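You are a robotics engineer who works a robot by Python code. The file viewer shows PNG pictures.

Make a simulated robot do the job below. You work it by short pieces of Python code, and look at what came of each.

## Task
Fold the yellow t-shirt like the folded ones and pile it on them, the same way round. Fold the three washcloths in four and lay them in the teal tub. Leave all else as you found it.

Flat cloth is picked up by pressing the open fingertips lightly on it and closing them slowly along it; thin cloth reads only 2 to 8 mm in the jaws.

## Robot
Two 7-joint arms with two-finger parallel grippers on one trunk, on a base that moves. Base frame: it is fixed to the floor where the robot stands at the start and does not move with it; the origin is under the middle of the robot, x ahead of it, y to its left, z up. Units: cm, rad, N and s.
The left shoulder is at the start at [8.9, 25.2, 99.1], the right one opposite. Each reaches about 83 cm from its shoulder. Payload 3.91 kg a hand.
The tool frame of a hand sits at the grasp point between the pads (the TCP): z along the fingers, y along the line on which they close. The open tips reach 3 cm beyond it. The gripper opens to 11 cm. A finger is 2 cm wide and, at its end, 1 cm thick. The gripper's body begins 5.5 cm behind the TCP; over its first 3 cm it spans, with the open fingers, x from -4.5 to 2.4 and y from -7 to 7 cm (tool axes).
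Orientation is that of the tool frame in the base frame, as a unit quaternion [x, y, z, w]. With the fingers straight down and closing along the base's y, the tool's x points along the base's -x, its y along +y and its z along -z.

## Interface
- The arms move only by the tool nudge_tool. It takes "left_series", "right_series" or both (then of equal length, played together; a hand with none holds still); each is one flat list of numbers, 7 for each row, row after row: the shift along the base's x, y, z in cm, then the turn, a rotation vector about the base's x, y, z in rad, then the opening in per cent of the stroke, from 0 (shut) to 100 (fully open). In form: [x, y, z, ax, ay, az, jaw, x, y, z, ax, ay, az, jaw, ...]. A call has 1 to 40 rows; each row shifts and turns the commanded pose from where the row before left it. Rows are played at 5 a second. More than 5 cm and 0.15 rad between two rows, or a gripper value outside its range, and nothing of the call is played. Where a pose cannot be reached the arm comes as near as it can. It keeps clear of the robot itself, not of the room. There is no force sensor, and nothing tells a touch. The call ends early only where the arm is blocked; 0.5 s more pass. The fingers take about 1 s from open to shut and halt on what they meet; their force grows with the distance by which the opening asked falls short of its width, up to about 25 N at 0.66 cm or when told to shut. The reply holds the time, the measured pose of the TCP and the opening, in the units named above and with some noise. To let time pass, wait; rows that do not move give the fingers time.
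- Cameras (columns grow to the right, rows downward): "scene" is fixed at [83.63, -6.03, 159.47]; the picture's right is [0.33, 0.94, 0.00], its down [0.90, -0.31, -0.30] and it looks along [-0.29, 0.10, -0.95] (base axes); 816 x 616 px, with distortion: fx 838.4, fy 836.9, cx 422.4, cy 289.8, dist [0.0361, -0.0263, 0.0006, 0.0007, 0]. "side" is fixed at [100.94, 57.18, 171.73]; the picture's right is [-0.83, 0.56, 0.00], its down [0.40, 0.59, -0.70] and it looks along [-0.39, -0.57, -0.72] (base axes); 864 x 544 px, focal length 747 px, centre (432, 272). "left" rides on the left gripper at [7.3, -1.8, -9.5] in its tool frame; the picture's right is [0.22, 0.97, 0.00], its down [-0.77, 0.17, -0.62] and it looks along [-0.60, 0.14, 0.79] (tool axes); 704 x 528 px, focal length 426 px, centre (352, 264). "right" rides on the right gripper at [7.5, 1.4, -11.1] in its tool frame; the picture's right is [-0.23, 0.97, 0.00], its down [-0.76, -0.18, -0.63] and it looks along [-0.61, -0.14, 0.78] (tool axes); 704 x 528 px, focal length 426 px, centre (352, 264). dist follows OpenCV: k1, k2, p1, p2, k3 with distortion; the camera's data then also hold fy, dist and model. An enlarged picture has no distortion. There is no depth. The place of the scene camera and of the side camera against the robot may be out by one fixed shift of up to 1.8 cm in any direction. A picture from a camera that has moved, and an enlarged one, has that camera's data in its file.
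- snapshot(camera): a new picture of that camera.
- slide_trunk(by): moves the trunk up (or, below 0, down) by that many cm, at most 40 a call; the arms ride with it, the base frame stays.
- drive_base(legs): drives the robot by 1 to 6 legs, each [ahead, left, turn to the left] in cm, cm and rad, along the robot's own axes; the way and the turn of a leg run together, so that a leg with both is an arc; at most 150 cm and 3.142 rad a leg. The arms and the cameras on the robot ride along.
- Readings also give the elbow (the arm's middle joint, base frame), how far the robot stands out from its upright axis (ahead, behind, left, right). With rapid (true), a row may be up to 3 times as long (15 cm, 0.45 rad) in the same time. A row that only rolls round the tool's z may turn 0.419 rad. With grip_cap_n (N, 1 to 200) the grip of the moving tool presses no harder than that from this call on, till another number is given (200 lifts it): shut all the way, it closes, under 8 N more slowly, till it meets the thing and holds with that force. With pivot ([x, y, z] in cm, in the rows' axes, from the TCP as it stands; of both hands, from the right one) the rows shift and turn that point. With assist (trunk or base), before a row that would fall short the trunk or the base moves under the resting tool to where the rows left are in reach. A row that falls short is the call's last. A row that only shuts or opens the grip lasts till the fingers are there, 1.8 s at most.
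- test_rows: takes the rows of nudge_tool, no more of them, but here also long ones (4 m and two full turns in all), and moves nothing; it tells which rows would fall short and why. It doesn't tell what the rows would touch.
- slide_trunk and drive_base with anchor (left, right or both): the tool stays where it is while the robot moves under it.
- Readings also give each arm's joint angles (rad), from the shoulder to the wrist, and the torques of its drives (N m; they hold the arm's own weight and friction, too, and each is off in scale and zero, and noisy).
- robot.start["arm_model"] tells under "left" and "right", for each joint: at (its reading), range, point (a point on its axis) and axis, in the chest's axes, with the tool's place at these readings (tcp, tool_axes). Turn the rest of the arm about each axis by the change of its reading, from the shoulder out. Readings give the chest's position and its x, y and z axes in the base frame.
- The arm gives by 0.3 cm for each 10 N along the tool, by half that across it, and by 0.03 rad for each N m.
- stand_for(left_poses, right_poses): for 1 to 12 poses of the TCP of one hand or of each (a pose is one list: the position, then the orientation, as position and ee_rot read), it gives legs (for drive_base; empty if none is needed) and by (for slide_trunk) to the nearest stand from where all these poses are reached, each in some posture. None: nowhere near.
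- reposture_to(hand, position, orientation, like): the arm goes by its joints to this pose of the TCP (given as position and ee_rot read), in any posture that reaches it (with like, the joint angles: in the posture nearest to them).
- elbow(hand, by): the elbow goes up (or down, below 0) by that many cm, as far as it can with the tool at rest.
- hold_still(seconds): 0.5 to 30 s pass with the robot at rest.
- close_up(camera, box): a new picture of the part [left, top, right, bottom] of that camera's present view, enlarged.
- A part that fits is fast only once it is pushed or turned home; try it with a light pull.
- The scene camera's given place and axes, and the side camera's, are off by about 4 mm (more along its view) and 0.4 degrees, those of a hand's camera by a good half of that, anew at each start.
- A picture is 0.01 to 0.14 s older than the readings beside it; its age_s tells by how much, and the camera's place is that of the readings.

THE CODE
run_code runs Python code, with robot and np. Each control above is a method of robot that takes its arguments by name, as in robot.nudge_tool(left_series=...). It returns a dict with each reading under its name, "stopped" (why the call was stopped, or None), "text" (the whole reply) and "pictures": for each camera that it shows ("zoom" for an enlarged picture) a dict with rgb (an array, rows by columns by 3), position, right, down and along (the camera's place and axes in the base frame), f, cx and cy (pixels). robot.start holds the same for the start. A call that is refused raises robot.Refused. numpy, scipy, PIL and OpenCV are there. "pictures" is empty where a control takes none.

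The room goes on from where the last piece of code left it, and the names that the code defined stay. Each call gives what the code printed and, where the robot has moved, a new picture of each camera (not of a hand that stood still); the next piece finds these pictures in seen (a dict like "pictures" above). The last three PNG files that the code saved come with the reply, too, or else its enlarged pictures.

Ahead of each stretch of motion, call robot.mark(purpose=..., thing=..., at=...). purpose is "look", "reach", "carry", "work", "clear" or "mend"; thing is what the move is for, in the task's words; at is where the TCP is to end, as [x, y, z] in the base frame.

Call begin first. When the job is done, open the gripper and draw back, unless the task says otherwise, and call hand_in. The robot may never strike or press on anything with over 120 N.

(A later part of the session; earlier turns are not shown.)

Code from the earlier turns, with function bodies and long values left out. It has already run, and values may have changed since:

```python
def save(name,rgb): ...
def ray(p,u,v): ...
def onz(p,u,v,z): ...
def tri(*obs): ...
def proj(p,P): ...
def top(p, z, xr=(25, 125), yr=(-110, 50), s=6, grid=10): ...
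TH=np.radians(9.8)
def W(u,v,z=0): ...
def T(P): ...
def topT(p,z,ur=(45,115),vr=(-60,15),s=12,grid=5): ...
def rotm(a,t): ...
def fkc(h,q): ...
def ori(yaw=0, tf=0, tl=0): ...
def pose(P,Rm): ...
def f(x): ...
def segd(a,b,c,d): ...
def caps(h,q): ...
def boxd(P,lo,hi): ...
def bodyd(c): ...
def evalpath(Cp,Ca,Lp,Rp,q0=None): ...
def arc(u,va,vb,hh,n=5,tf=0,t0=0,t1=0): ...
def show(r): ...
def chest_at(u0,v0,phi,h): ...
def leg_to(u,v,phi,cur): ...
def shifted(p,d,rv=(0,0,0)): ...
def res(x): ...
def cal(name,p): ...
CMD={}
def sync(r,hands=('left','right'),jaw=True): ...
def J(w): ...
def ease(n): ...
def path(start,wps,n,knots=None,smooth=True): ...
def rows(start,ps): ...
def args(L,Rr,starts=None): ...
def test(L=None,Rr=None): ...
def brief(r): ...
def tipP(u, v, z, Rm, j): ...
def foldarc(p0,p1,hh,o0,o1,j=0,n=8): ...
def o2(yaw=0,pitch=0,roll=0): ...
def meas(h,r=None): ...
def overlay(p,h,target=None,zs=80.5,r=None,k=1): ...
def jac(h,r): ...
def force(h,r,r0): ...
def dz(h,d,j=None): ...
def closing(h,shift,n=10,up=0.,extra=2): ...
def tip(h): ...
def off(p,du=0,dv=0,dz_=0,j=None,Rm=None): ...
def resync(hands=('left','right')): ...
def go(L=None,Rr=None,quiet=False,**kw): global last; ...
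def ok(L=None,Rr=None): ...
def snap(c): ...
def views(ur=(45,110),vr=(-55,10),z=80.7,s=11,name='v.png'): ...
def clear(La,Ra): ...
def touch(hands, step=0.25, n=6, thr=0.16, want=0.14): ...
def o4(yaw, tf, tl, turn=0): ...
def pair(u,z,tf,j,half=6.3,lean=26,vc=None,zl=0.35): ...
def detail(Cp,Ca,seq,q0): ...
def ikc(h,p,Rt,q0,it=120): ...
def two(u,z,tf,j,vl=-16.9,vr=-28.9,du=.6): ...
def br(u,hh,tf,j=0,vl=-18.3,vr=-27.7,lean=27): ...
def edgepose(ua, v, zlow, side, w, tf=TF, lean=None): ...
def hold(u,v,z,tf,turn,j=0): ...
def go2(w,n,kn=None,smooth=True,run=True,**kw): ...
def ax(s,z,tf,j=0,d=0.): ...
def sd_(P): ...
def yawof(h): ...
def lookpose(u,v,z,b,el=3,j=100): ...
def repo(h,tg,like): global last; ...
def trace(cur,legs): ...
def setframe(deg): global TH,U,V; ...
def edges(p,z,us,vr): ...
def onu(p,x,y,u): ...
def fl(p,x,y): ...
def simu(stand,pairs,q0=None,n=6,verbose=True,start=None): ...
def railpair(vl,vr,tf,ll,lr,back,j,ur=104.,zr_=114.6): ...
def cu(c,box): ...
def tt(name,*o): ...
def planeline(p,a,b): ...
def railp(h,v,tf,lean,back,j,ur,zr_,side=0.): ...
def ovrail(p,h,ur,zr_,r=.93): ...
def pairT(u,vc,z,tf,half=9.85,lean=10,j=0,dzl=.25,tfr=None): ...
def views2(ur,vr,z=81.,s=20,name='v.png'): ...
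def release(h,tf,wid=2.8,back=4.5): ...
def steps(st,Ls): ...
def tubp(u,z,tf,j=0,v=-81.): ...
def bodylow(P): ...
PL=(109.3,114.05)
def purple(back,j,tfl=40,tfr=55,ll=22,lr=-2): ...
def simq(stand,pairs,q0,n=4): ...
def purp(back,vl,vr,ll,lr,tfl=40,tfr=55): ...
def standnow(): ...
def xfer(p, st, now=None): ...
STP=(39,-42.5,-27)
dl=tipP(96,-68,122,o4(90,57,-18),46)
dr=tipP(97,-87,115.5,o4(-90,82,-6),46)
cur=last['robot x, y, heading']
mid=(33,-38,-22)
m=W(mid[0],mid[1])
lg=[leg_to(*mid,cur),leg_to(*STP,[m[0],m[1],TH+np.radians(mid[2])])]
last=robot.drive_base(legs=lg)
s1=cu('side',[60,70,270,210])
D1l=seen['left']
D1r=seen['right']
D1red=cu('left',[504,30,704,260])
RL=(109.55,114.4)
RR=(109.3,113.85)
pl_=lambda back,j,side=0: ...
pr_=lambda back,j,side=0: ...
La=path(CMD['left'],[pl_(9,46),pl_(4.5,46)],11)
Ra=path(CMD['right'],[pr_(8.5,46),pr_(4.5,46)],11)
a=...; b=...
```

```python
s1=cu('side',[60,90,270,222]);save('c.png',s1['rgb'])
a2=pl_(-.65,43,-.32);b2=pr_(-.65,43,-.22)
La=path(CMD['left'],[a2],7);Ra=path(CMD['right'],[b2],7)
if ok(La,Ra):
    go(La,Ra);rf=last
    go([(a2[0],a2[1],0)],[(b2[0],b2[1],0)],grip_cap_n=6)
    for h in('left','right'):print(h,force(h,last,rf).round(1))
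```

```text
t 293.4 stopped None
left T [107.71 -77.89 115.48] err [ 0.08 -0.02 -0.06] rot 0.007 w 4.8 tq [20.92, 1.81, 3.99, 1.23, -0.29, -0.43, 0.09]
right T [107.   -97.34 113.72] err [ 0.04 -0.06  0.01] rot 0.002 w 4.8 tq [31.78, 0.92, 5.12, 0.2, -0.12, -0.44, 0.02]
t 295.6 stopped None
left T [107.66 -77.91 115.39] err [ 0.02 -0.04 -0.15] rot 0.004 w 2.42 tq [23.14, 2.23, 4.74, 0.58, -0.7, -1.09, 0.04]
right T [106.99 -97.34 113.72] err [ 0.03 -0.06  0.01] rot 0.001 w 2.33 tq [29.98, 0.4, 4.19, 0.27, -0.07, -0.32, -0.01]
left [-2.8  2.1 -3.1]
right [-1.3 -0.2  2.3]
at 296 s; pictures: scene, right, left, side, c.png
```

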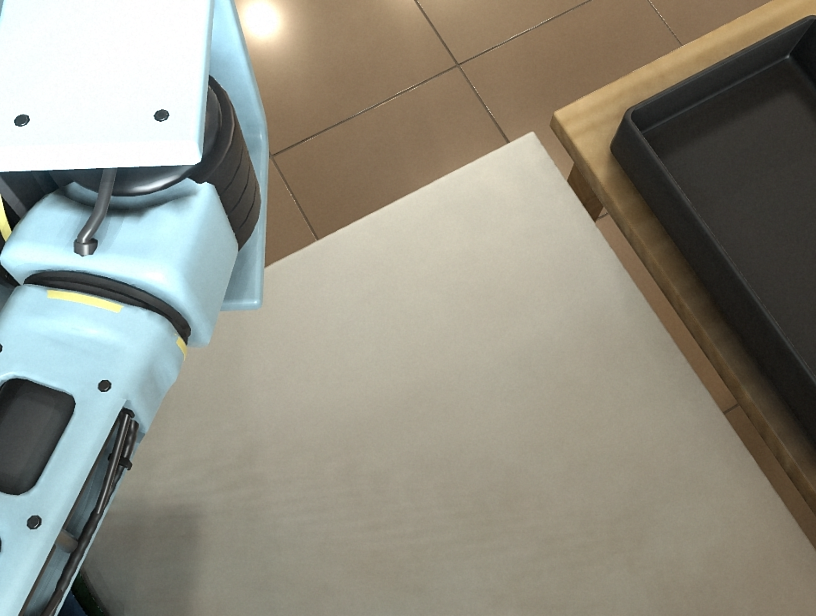

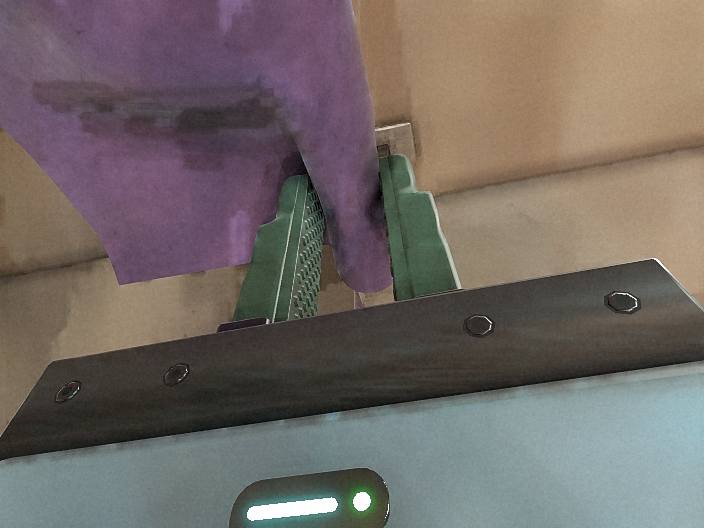

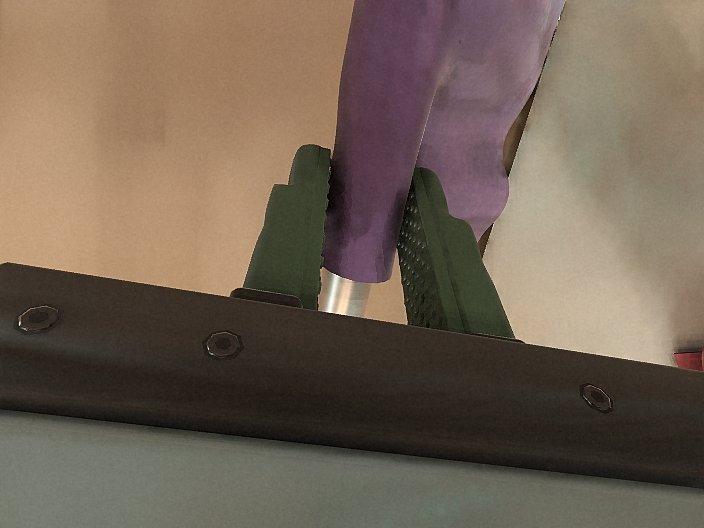

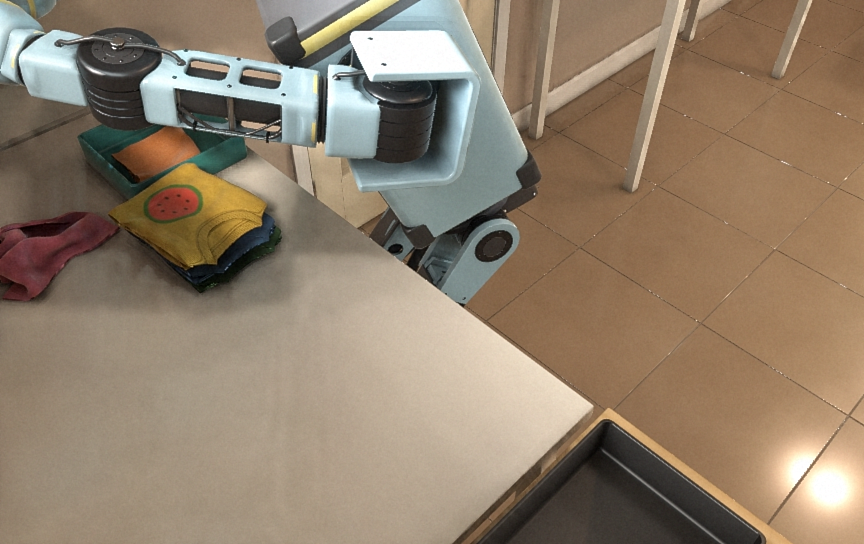

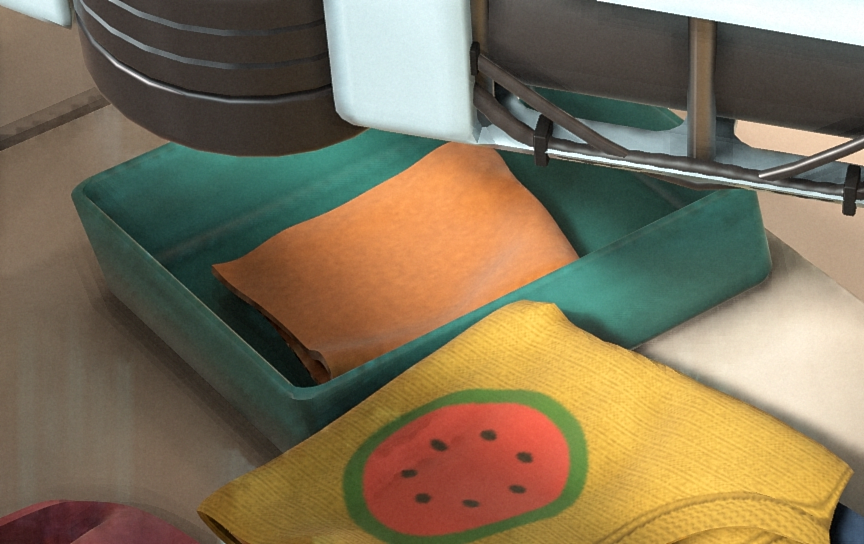

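```python
a3=pl_(2.0,0,-.32);b3=pr_(2.0,0,-.22)
La=path(CMD['left'],[a3],15,smooth=False)+[a3];Ra=path(CMD['right'],[b3],15,smooth=False)+[b3]
robot.mark(purpose='work',thing='purple washcloth',at=[float(x) for x in b3[0]])
if ok(La,Ra):
    go(La,Ra,grip_cap_n=6)
    if max(last['left_gripper_width'],last['right_gripper_width'])<1.7:
        a4=pl_(2.5,0,-.2);b4=pr_(2.5,0,0)
        go(path(a3,[a4],4,smooth=False)+[a4],path(b3,[b4],4,smooth=False)+[b4],grip_cap_n=200)
```

```text
t 299.5 stopped None
left T [105.57 -77.85 117.12] err [-0.01  0.02 -0.09] rot 0.006 w 0.74 tq [20.83, 1.77, 5.5, 0.5, -0.31, -0.42, 0.05]
right T [104.41 -97.36 113.84] err [ 0.1  -0.08  0.04] rot 0.003 w 0.68 tq [31.4, 0.53, 5.74, 1.15, -0.1, -0.54, 0.0]
t 300.6 stopped None
left T [105.32 -77.83 117.47] err [ 0.06  0.04 -0.14] rot 0.006 w 0.74 tq [21.01, 1.96, 5.4, 0.87, -0.27, -0.38, 0.11]
right T [103.98 -97.32 114.05] err [ 0.16 -0.03  0.01] rot 0.003 w 0.68 tq [31.06, 1.23, 6.0, 1.43, -0.15, -0.47, 0.03]
at 301 s; pictures: scene, right, left, side
```

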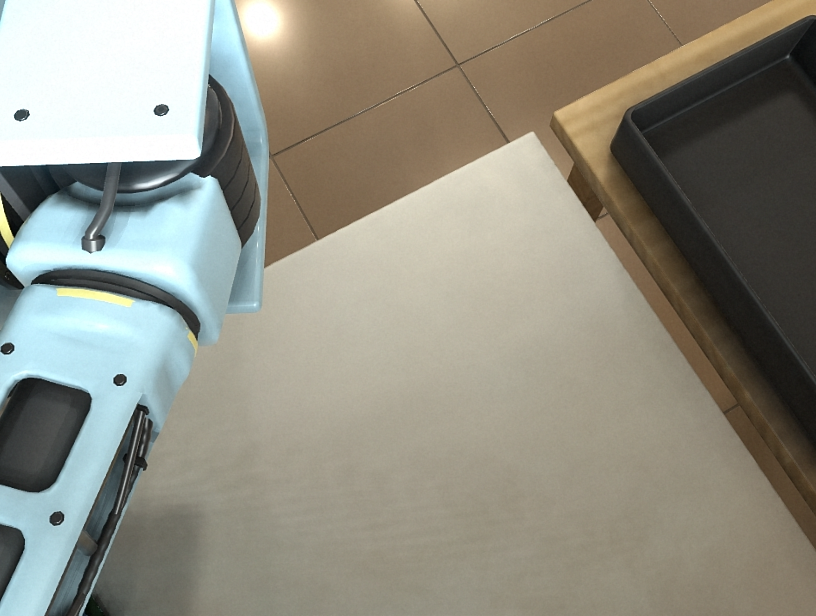

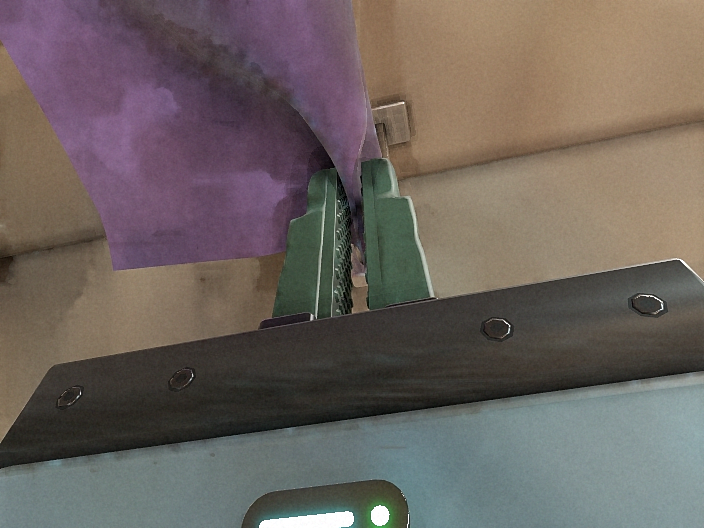

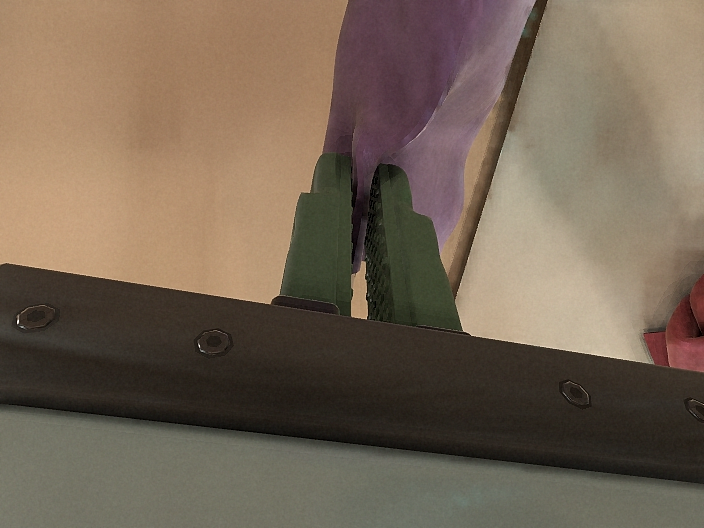

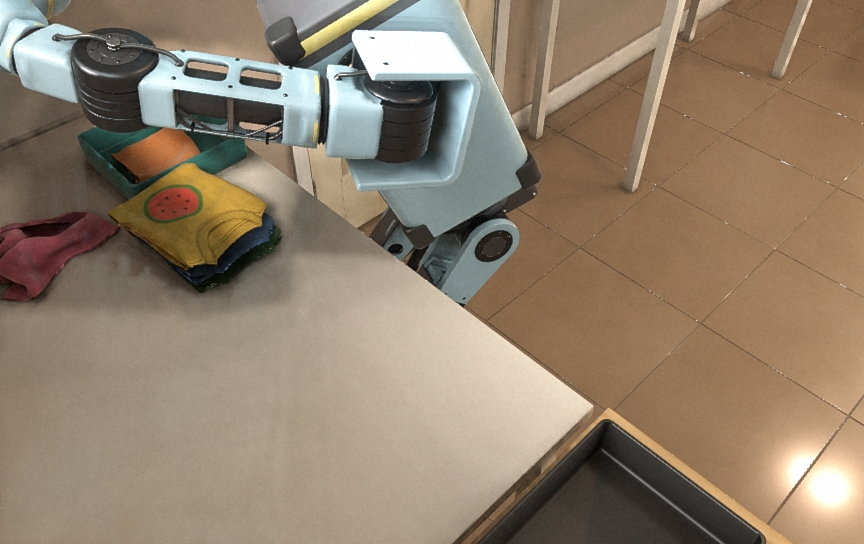

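```python
def pairG(u,vc,z,tfl,tfr,ll,lr,half,turn=0,j=0):
    s_=np.array([-np.sin(np.radians(turn)),np.cos(np.radians(turn))])*half
    return tipP(u+s_[0],vc+s_[1],z+.25,o4(90,tfl,-ll,turn),j),tipP(u-s_[0],vc-s_[1],z-.1,o4(-90,tfr,lr,turn),j)
w=[pairG(105.8,-87.6,120.5,52,76,18,-5,9.45),pairG(103,-84,126.5,52,62,18,-2,9.45),pairG(97,-76,126,48,50,17,1,9.5,-5),pairG(94,-68,119,42,42,16,3,9.5,-12)]
kn=[0,.2,.42,.7,1]
La=path(CMD['left'],[x[0] for x in w],24,kn);Ra=path(CMD['right'],[x[1] for x in w],24,kn)
c=clear(La,Ra);print(c);simu(None,w)
print([round(float(np.linalg.norm(l[0]+3*l[1][:,2]-r[0]-3*r[1][:,2])),1) for l,r in zip(La,Ra)],ok(La,Ra))
```

```text
(0.0, 3.8, 11.4, 0.65, 1.66)
0 err 0.0 arms 5.0 body 12.4 w6 1.29 minElbV -94 EL [ 80. -43. 125.] ER [ 54. -93. 123.] q4 0.71 0.99 q7 -0.4 -1.3
1 err 0.0 arms 3.8 body 11.7 w6 1.45 minElbV -93 EL [ 81. -40. 128.] ER [ 54. -91. 128.] q4 0.93 0.92 q7 -0.3 -1.5
2 err 0.0 arms 3.8 body 12.5 w6 1.64 minElbV -91 EL [ 86. -31. 127.] ER [ 50. -91. 132.] q4 1.46 1.29 q7 -0.2 -1.1
3 err 0.0 arms 3.9 body 13.3 w6 1.64 minElbV -91 EL [ 88. -22. 122.] ER [ 50. -90. 134.] q4 1.84 1.6 q7 -0.2 -0.7
[18.9, 18.9, 18.9, 18.9, 18.9, 18.9, 18.9, 18.9, 18.9, 18.9, 18.9, 18.9, 19.0, 19.0, 19.0, 19.0, 19.0, 19.0, 19.0, 19.0, 19.0, 19.0, 19.0, 19.0] True
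at 301 s; pictures: scene, side
```

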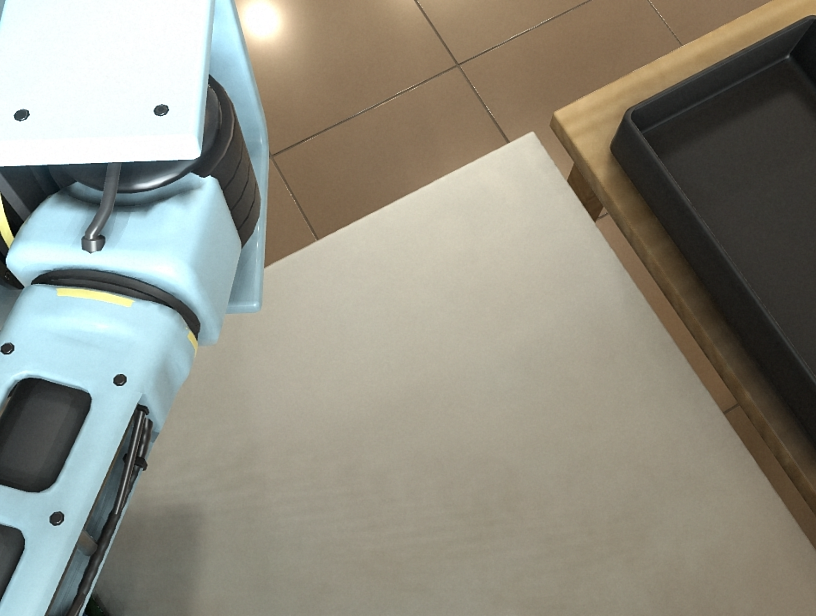

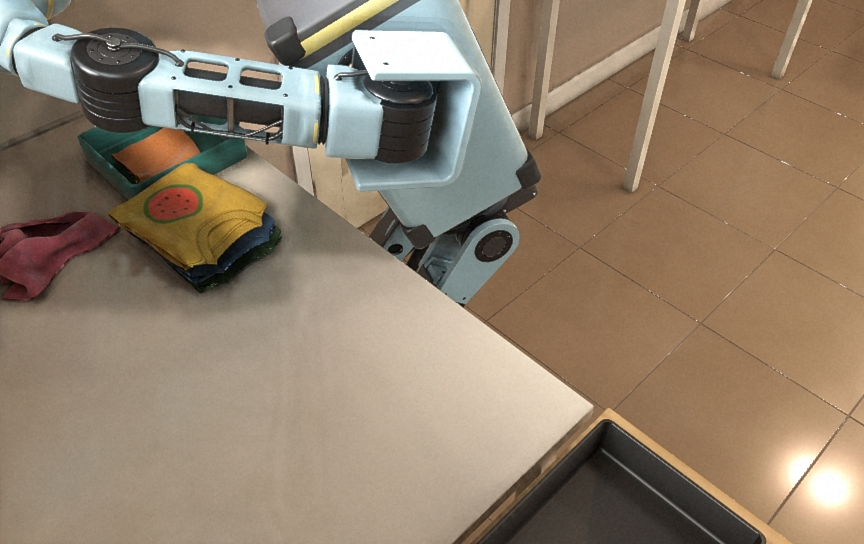

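```python
w[2]=pairG(97,-78,126,48,50,17,1,9.5,-10);w[3]=pairG(92,-72,119,42,42,16,3,9.5,-26)
La=path(CMD['left'],[x[0] for x in w],24,kn);Ra=path(CMD['right'],[x[1] for x in w],24,kn)
print(clear(La,Ra));simu(None,w)
robot.mark(purpose='carry',thing='purple washcloth',at=[float(x) for x in w[-1][1][0]])
if ok(La,Ra):
    go(La,Ra);print(T(last['right_elbow']))
    E1r=snap('right');E1l=snap('left')
```

```text
(0.0, 3.8, 11.5, 0.65, 1.55)
0 err 0.0 arms 5.0 body 12.4 w6 1.29 minElbV -94 EL [ 80. -43. 125.] ER [ 54. -93. 123.] q4 0.71 0.99 q7 -0.4 -1.3
1 err 0.0 arms 3.8 body 11.7 w6 1.45 minElbV -93 EL [ 81. -40. 128.] ER [ 54. -91. 128.] q4 0.93 0.92 q7 -0.3 -1.5
2 err 0.0 arms 3.7 body 12.4 w6 1.55 minElbV -92 EL [ 86. -32. 127.] ER [ 49. -91. 133.] q4 1.39 1.32 q7 -0.3 -1.0
3 err 0.0 arms 3.7 body 11.8 w6 1.54 minElbV -92 EL [ 88. -24. 122.] ER [ 48. -91. 135.] q4 1.71 1.74 q7 -0.5 -0.4
t 306.1 stopped None
left T [ 94.74 -61.89 121.31] err [-0.05 -0.02 -0.08] rot 0.004 w 0.71 tq [16.86, 0.46, 9.12, -0.17, -0.12, -0.5, 0.04]
right T [ 86.07 -79.81 121.1 ] err [ 0.11 -0.01 -0.03] rot 0.004 w 0.65 tq [22.27, -0.95, 6.11, -4.43, -0.51, -0.19, -0.01]
[ 48.14 -91.42 133.71]
at 307 s; pictures: scene, right, left, side
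```

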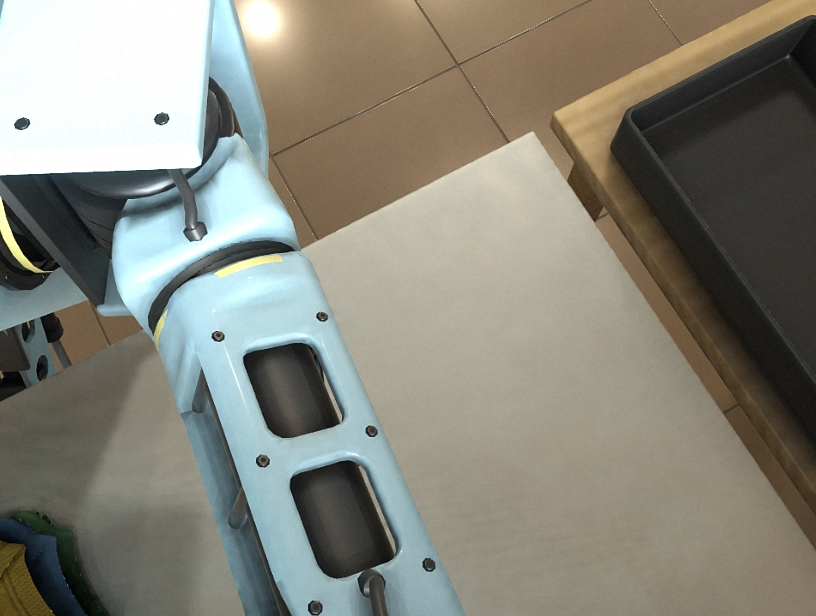

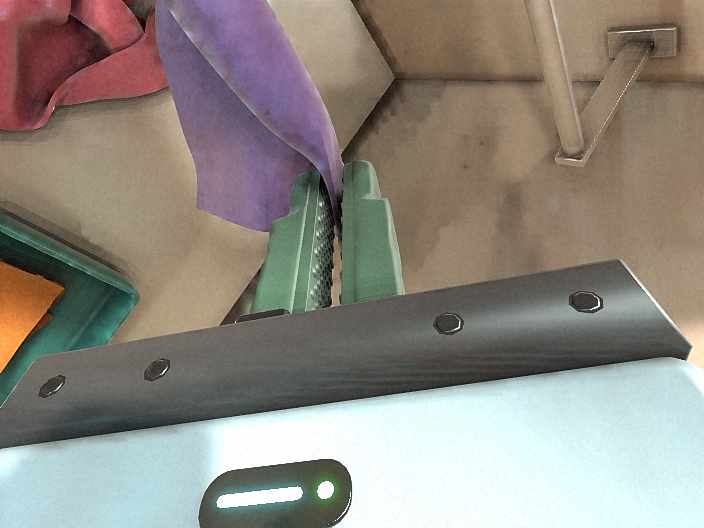

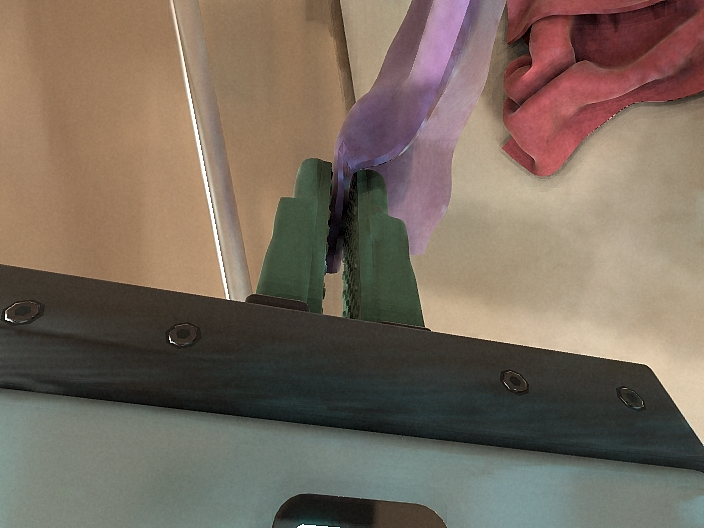

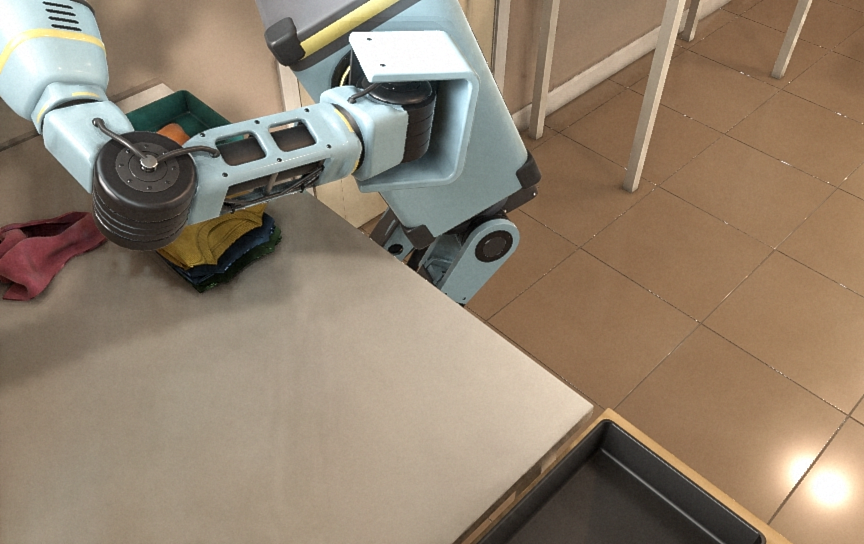

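```python
E1lz=cu('left',[444,0,704,195]);E1rz=cu('right',[0,0,240,180])
save('a.png',E1lz['rgb']);save('b.png',E1rz['rgb'])
cur=last['robot x, y, heading'];lg=[leg_to(29.5,-20,0,cur)];st=standnow()
for s_ in trace(cur,lg):print(s_,[T(x[0]+3*x[1][:,2]).round(0) for x in(xfer(CMD['left'],st,tuple(s_)),xfer(CMD['right'],st,tuple(s_)))])
robot.mark(purpose='carry',thing='purple washcloth',at=[float(x) for x in W(88,-32,121)])
last=robot.drive_base(legs=lg);resync()
print(np.round(standnow(),2),last.get('cut short'),last['stopped'],tip('left'),tip('right'),T(last['right_elbow']))
sz=cu('side',[0,120,300,345]);save('c.png',sz['rgb'])
```

```text
[ 38. -38. -21.] [array([ 97., -53., 119.]), array([ 90., -71., 119.])]
[ 36. -33. -16.] [array([ 96., -43., 119.]), array([ 91., -62., 119.])]
[ 35. -28. -11.] [array([ 96., -33., 119.]), array([ 92., -52., 119.])]
[ 32. -24.  -5.] [array([ 93., -23., 119.]), array([ 91., -42., 119.])]
[ 29. -20.  -0.] [array([ 89., -13., 119.]), array([ 90., -32., 119.])]
[ 29.19 -19.56  -0.69] None None [ 90.1  -13.71 119.12] [ 90.17 -32.68 118.85] [ 58.97 -59.8  133.69]
at 310 s; pictures: scene, right, left, side, a.png, b.png, c.png
```

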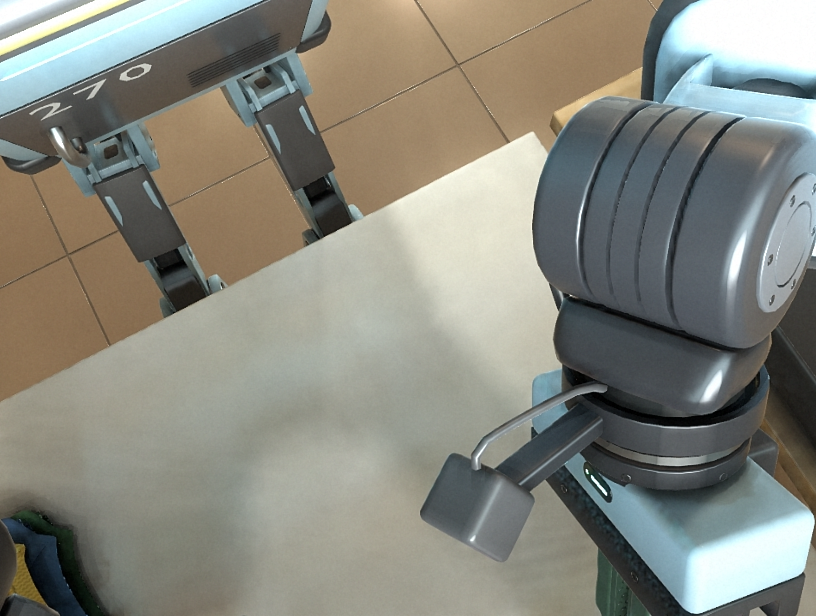

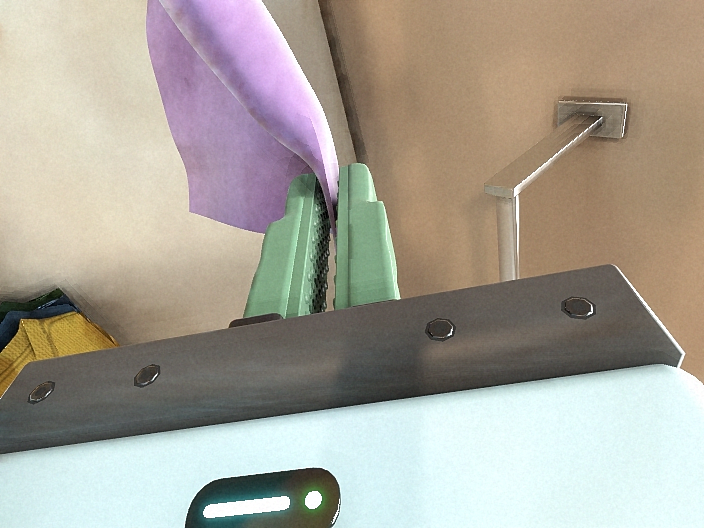

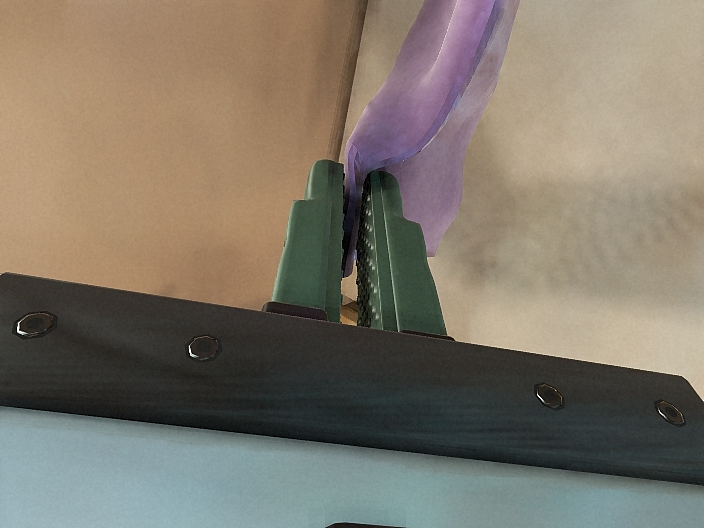

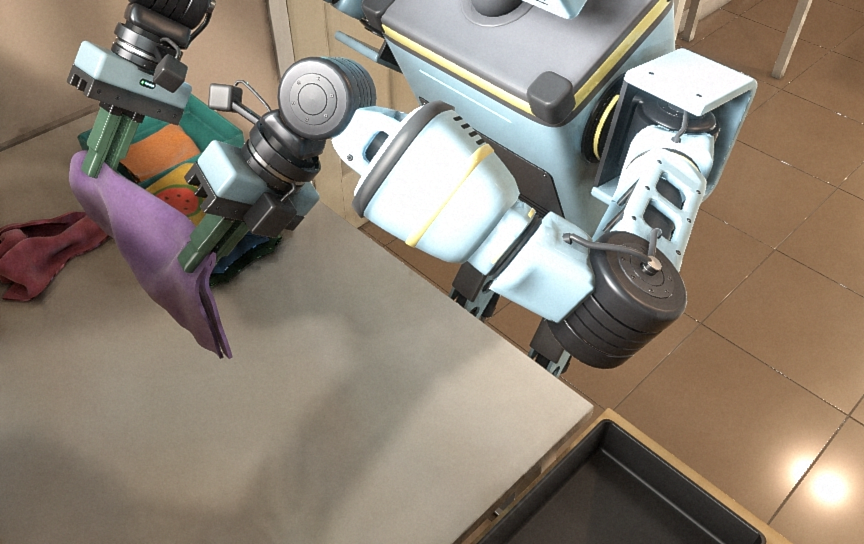

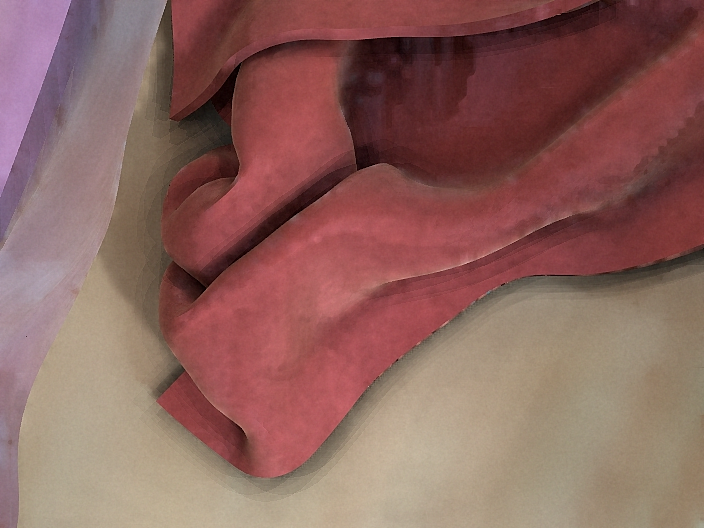

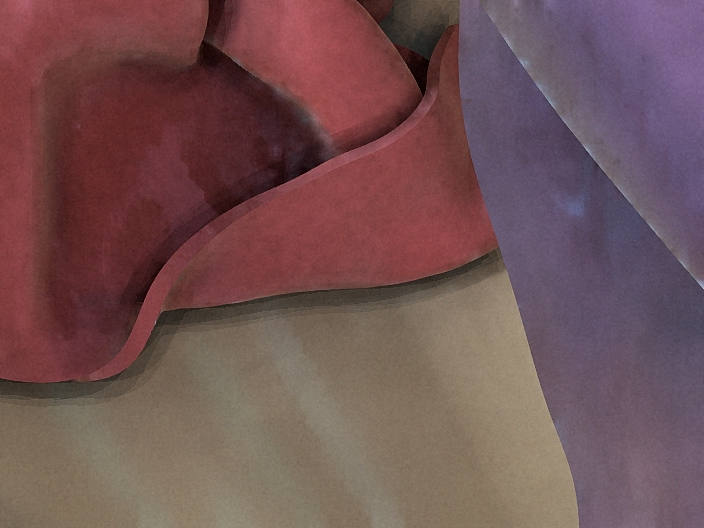

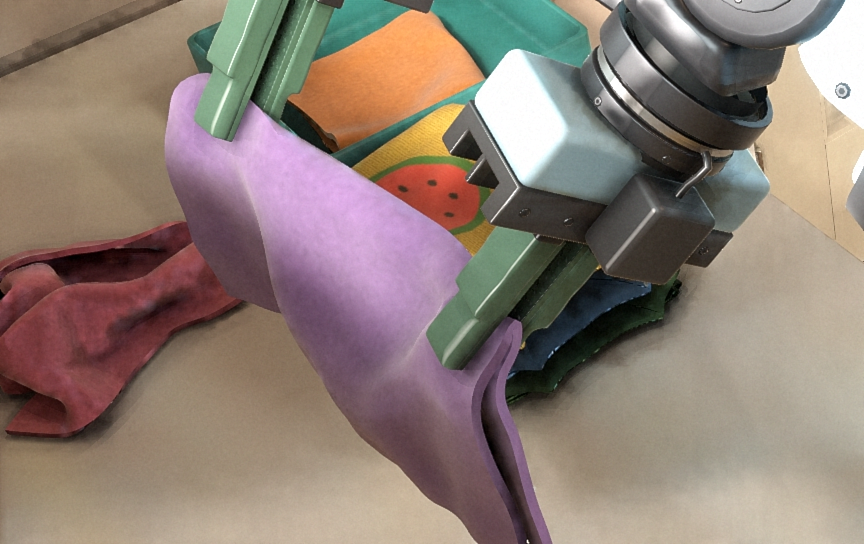

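```python
w=[pairG(93,-23.5,100,36,36,17,1,9.55),pairG(91,-23.5,92.3,34,34,17,1,9.55),pairG(82,-23.5,85.5,36,36,17,1,9.55),pairG(74,-23.5,81.75,38,38,17,1,9.55)]
kn=[0,.36,.52,.77,1]
La=path(CMD['left'],[x[0] for x in w],28,kn);Ra=path(CMD['right'],[x[1] for x in w],28,kn)
c=clear(La,Ra);print(c);simu(None,w)
robot.mark(purpose='work',thing='purple washcloth',at=[float(x) for x in w[-1][1][0]])
if c[0]<.2 and c[1]>2.5:
    go2(w,28,kn);print(T(last['right_elbow']))
    s1=cu('side',[170,290,410,470]);save('a.png',s1['rgb']);views2((65,95),(-43,-6))
```

```text
(0.0, 3.9, 12.8, 1.69, 1.47)
0 err 0.0 arms 3.9 body 13.7 w6 1.44 minElbV -60 EL [ 66.  19. 112.] ER [ 64. -58. 126.] q4 1.69 1.72 q7 -0.5 -0.2
1 err 0.0 arms 3.9 body 18.8 w6 1.22 minElbV -58 EL [ 65.  20. 108.] ER [ 65. -58. 123.] q4 1.74 1.77 q7 -0.4 -0.1
2 err 0.0 arms 3.9 body 17.1 w6 1.19 minElbV -60 EL [ 62.  22. 103.] ER [ 65. -60. 119.] q4 2.04 2.07 q7 -0.2 0.3
3 err 0.0 arms 3.9 body 13.6 w6 1.33 minElbV -60 EL [ 59.  23. 100.] ER [ 65. -60. 115.] q4 2.24 2.27 q7 0.0 0.5
t 316.3 stopped None
left T [ 72.13 -12.93  84.28] err [-0.1   0.15  0.02] rot 0.004 w 0.71 tq [12.06, 0.59, 7.33, 4.96, -0.29, -0.15, 0.14]
right T [ 72.09 -32.94  84.04] err [-0.06  0.16  0.03] rot 0.004 w 0.65 tq [19.48, -0.06, 4.71, 1.25, -0.49, 0.18, 0.0]
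[ 65.02 -59.53 114.39]
at 316 s; pictures: scene, right, left, side, a.png, v.png
```

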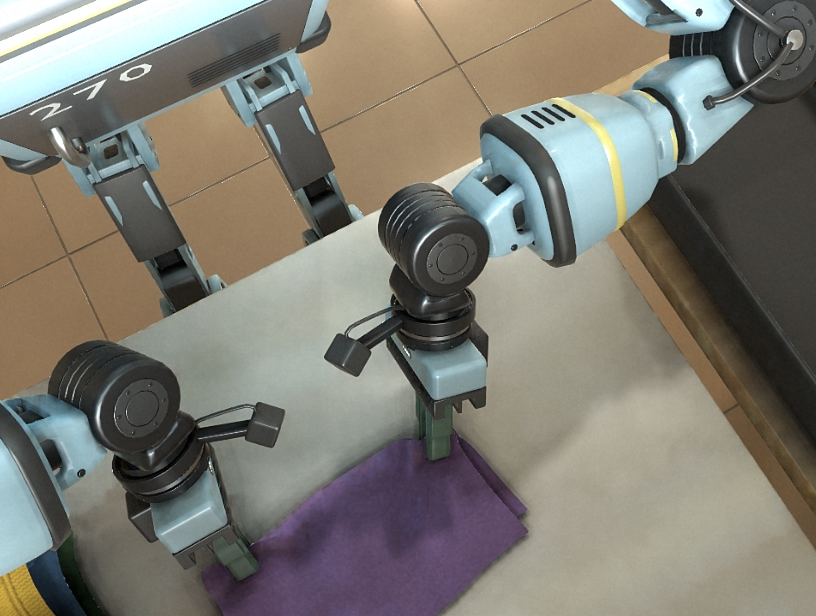

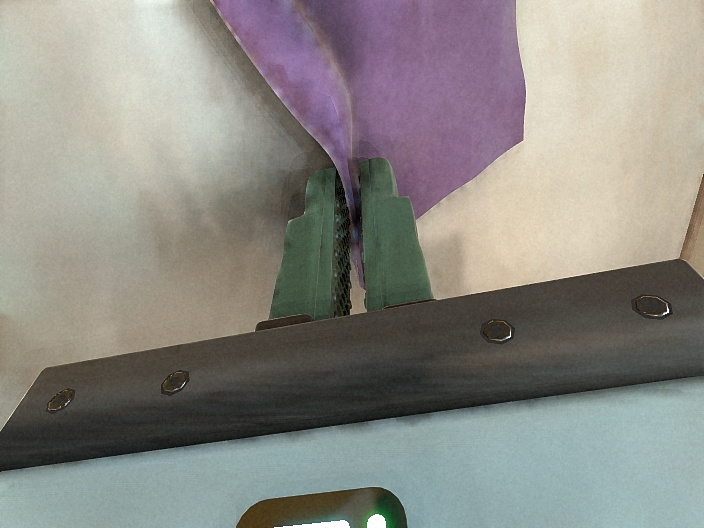

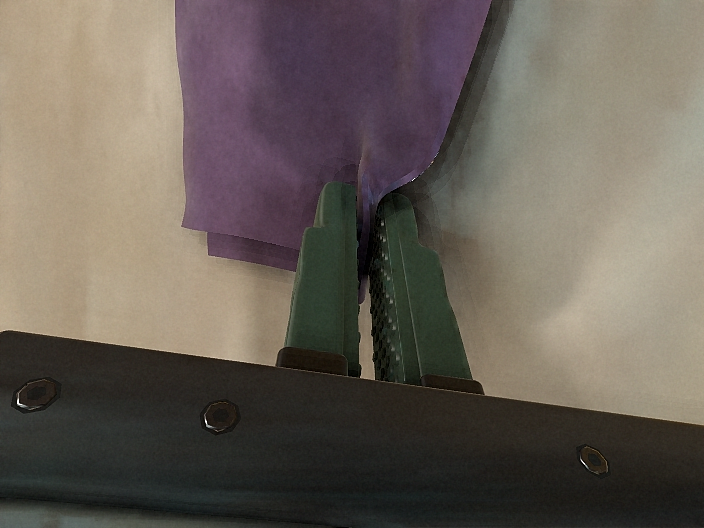

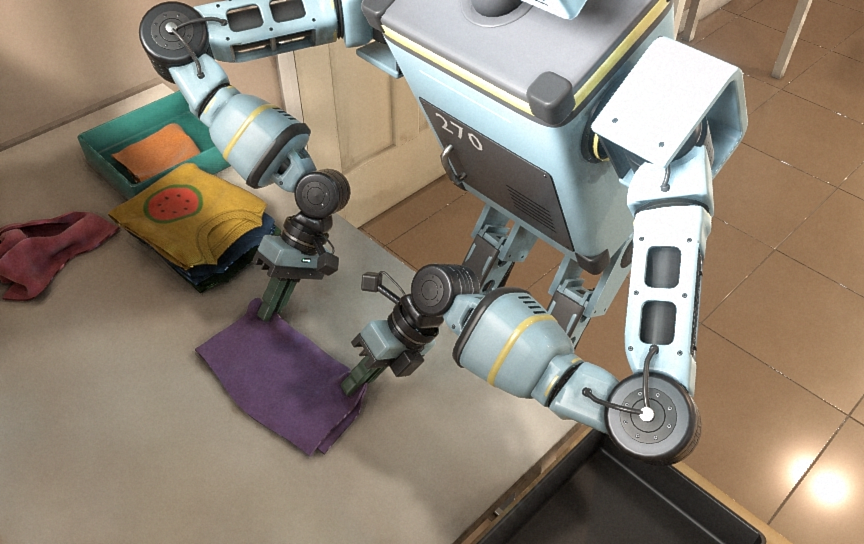

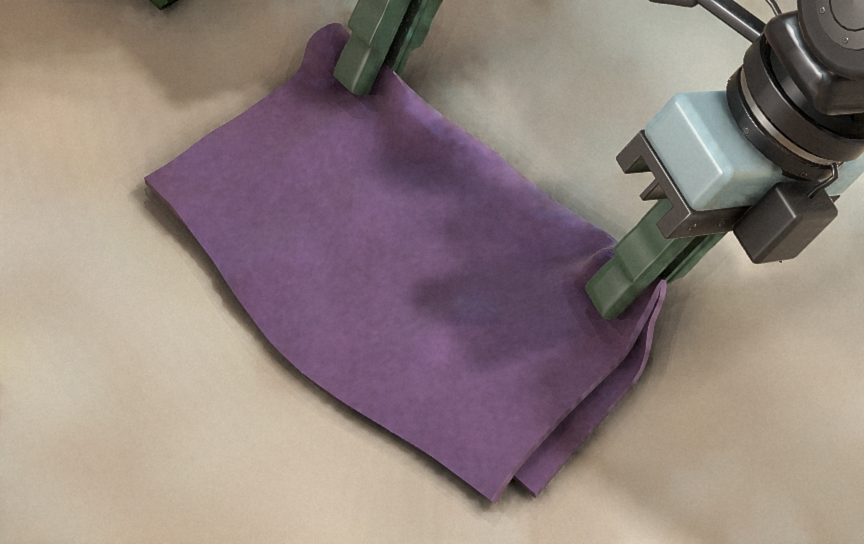

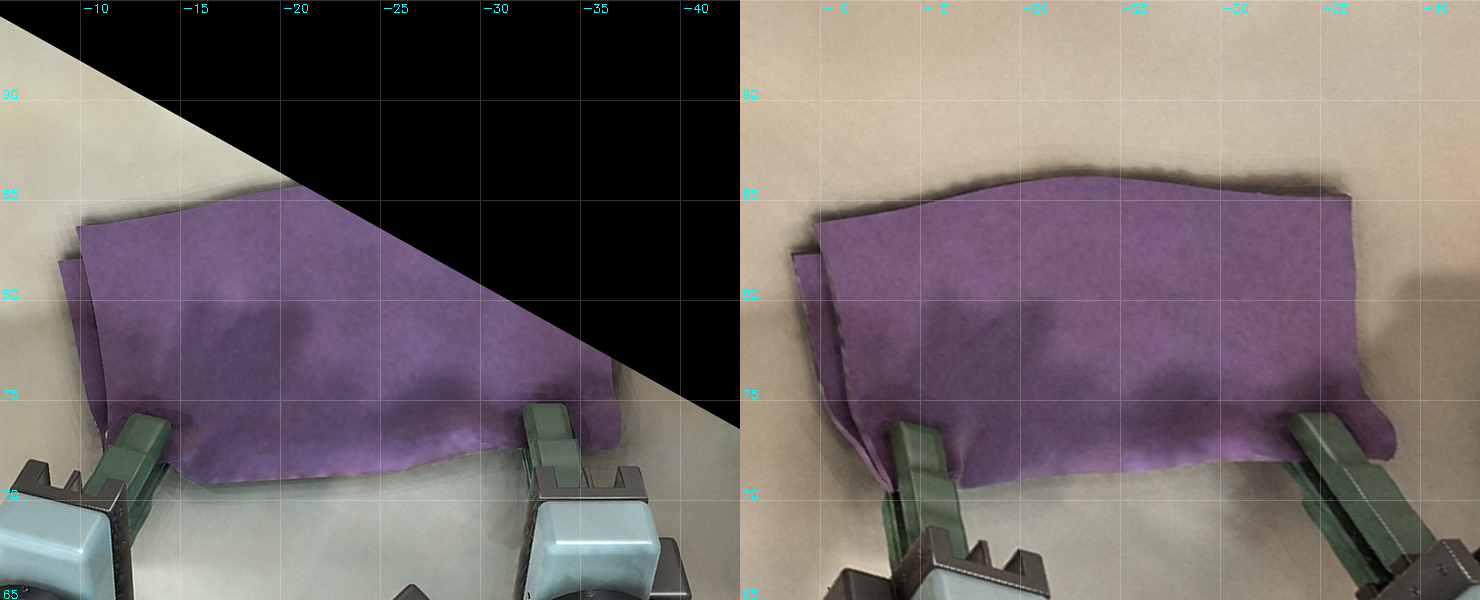

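```python
l1,la,lb=release('left',38);r1,ra,rb=release('right',38)
lpark=tipP(80,-2,103,o4(90,25,-10),46);rhov=tipP(77.5,-23.5,89,o2(5,0,0),J(5))
kn=[0,.2,.45,1]
La=l1+path(la,[lb,(lb[0]+W(.5,2,6),o4(90,30,-14),35),lpark],26,kn);Ra=r1+path(ra,[rb,(rb[0]+W(1.5,1,5.5),o4(-63,24,1),J(4)),rhov],26,kn)
c=clear(La,Ra);print(c,steps(CMD['right'],Ra))
if c[1]>2.5 and ok(La,Ra):
    robot.mark(purpose='reach',thing='purple washcloth',at=[float(x) for x in W(78.5,-23.5,83.5)])
    go(La,Ra);views2((65,95),(-43,-6))
    save('a.png',topT(snap('right'),81.1,(65,95),(-43,-6),20))
```

```text
(0.0, 3.9, 9.5, 1.66, 1.44) (1.56, 0.119)
t 323.1 stopped None
left T [ 78.67  -1.36 105.73] err [-0.08  0.12  0.05] rot 0.005 w 4.99 tq [13.82, -0.19, 8.69, -0.14, -0.05, -0.29, 0.09]
right T [ 77.47 -23.37  92.  ] err [-0.03  0.13  0.  ] rot 0.002 w 4.96 tq [25.99, 1.44, 5.81, -2.32, 0.0, -0.05, 0.04]
at 323 s; pictures: scene, right, left, side, v.png, a.png
```

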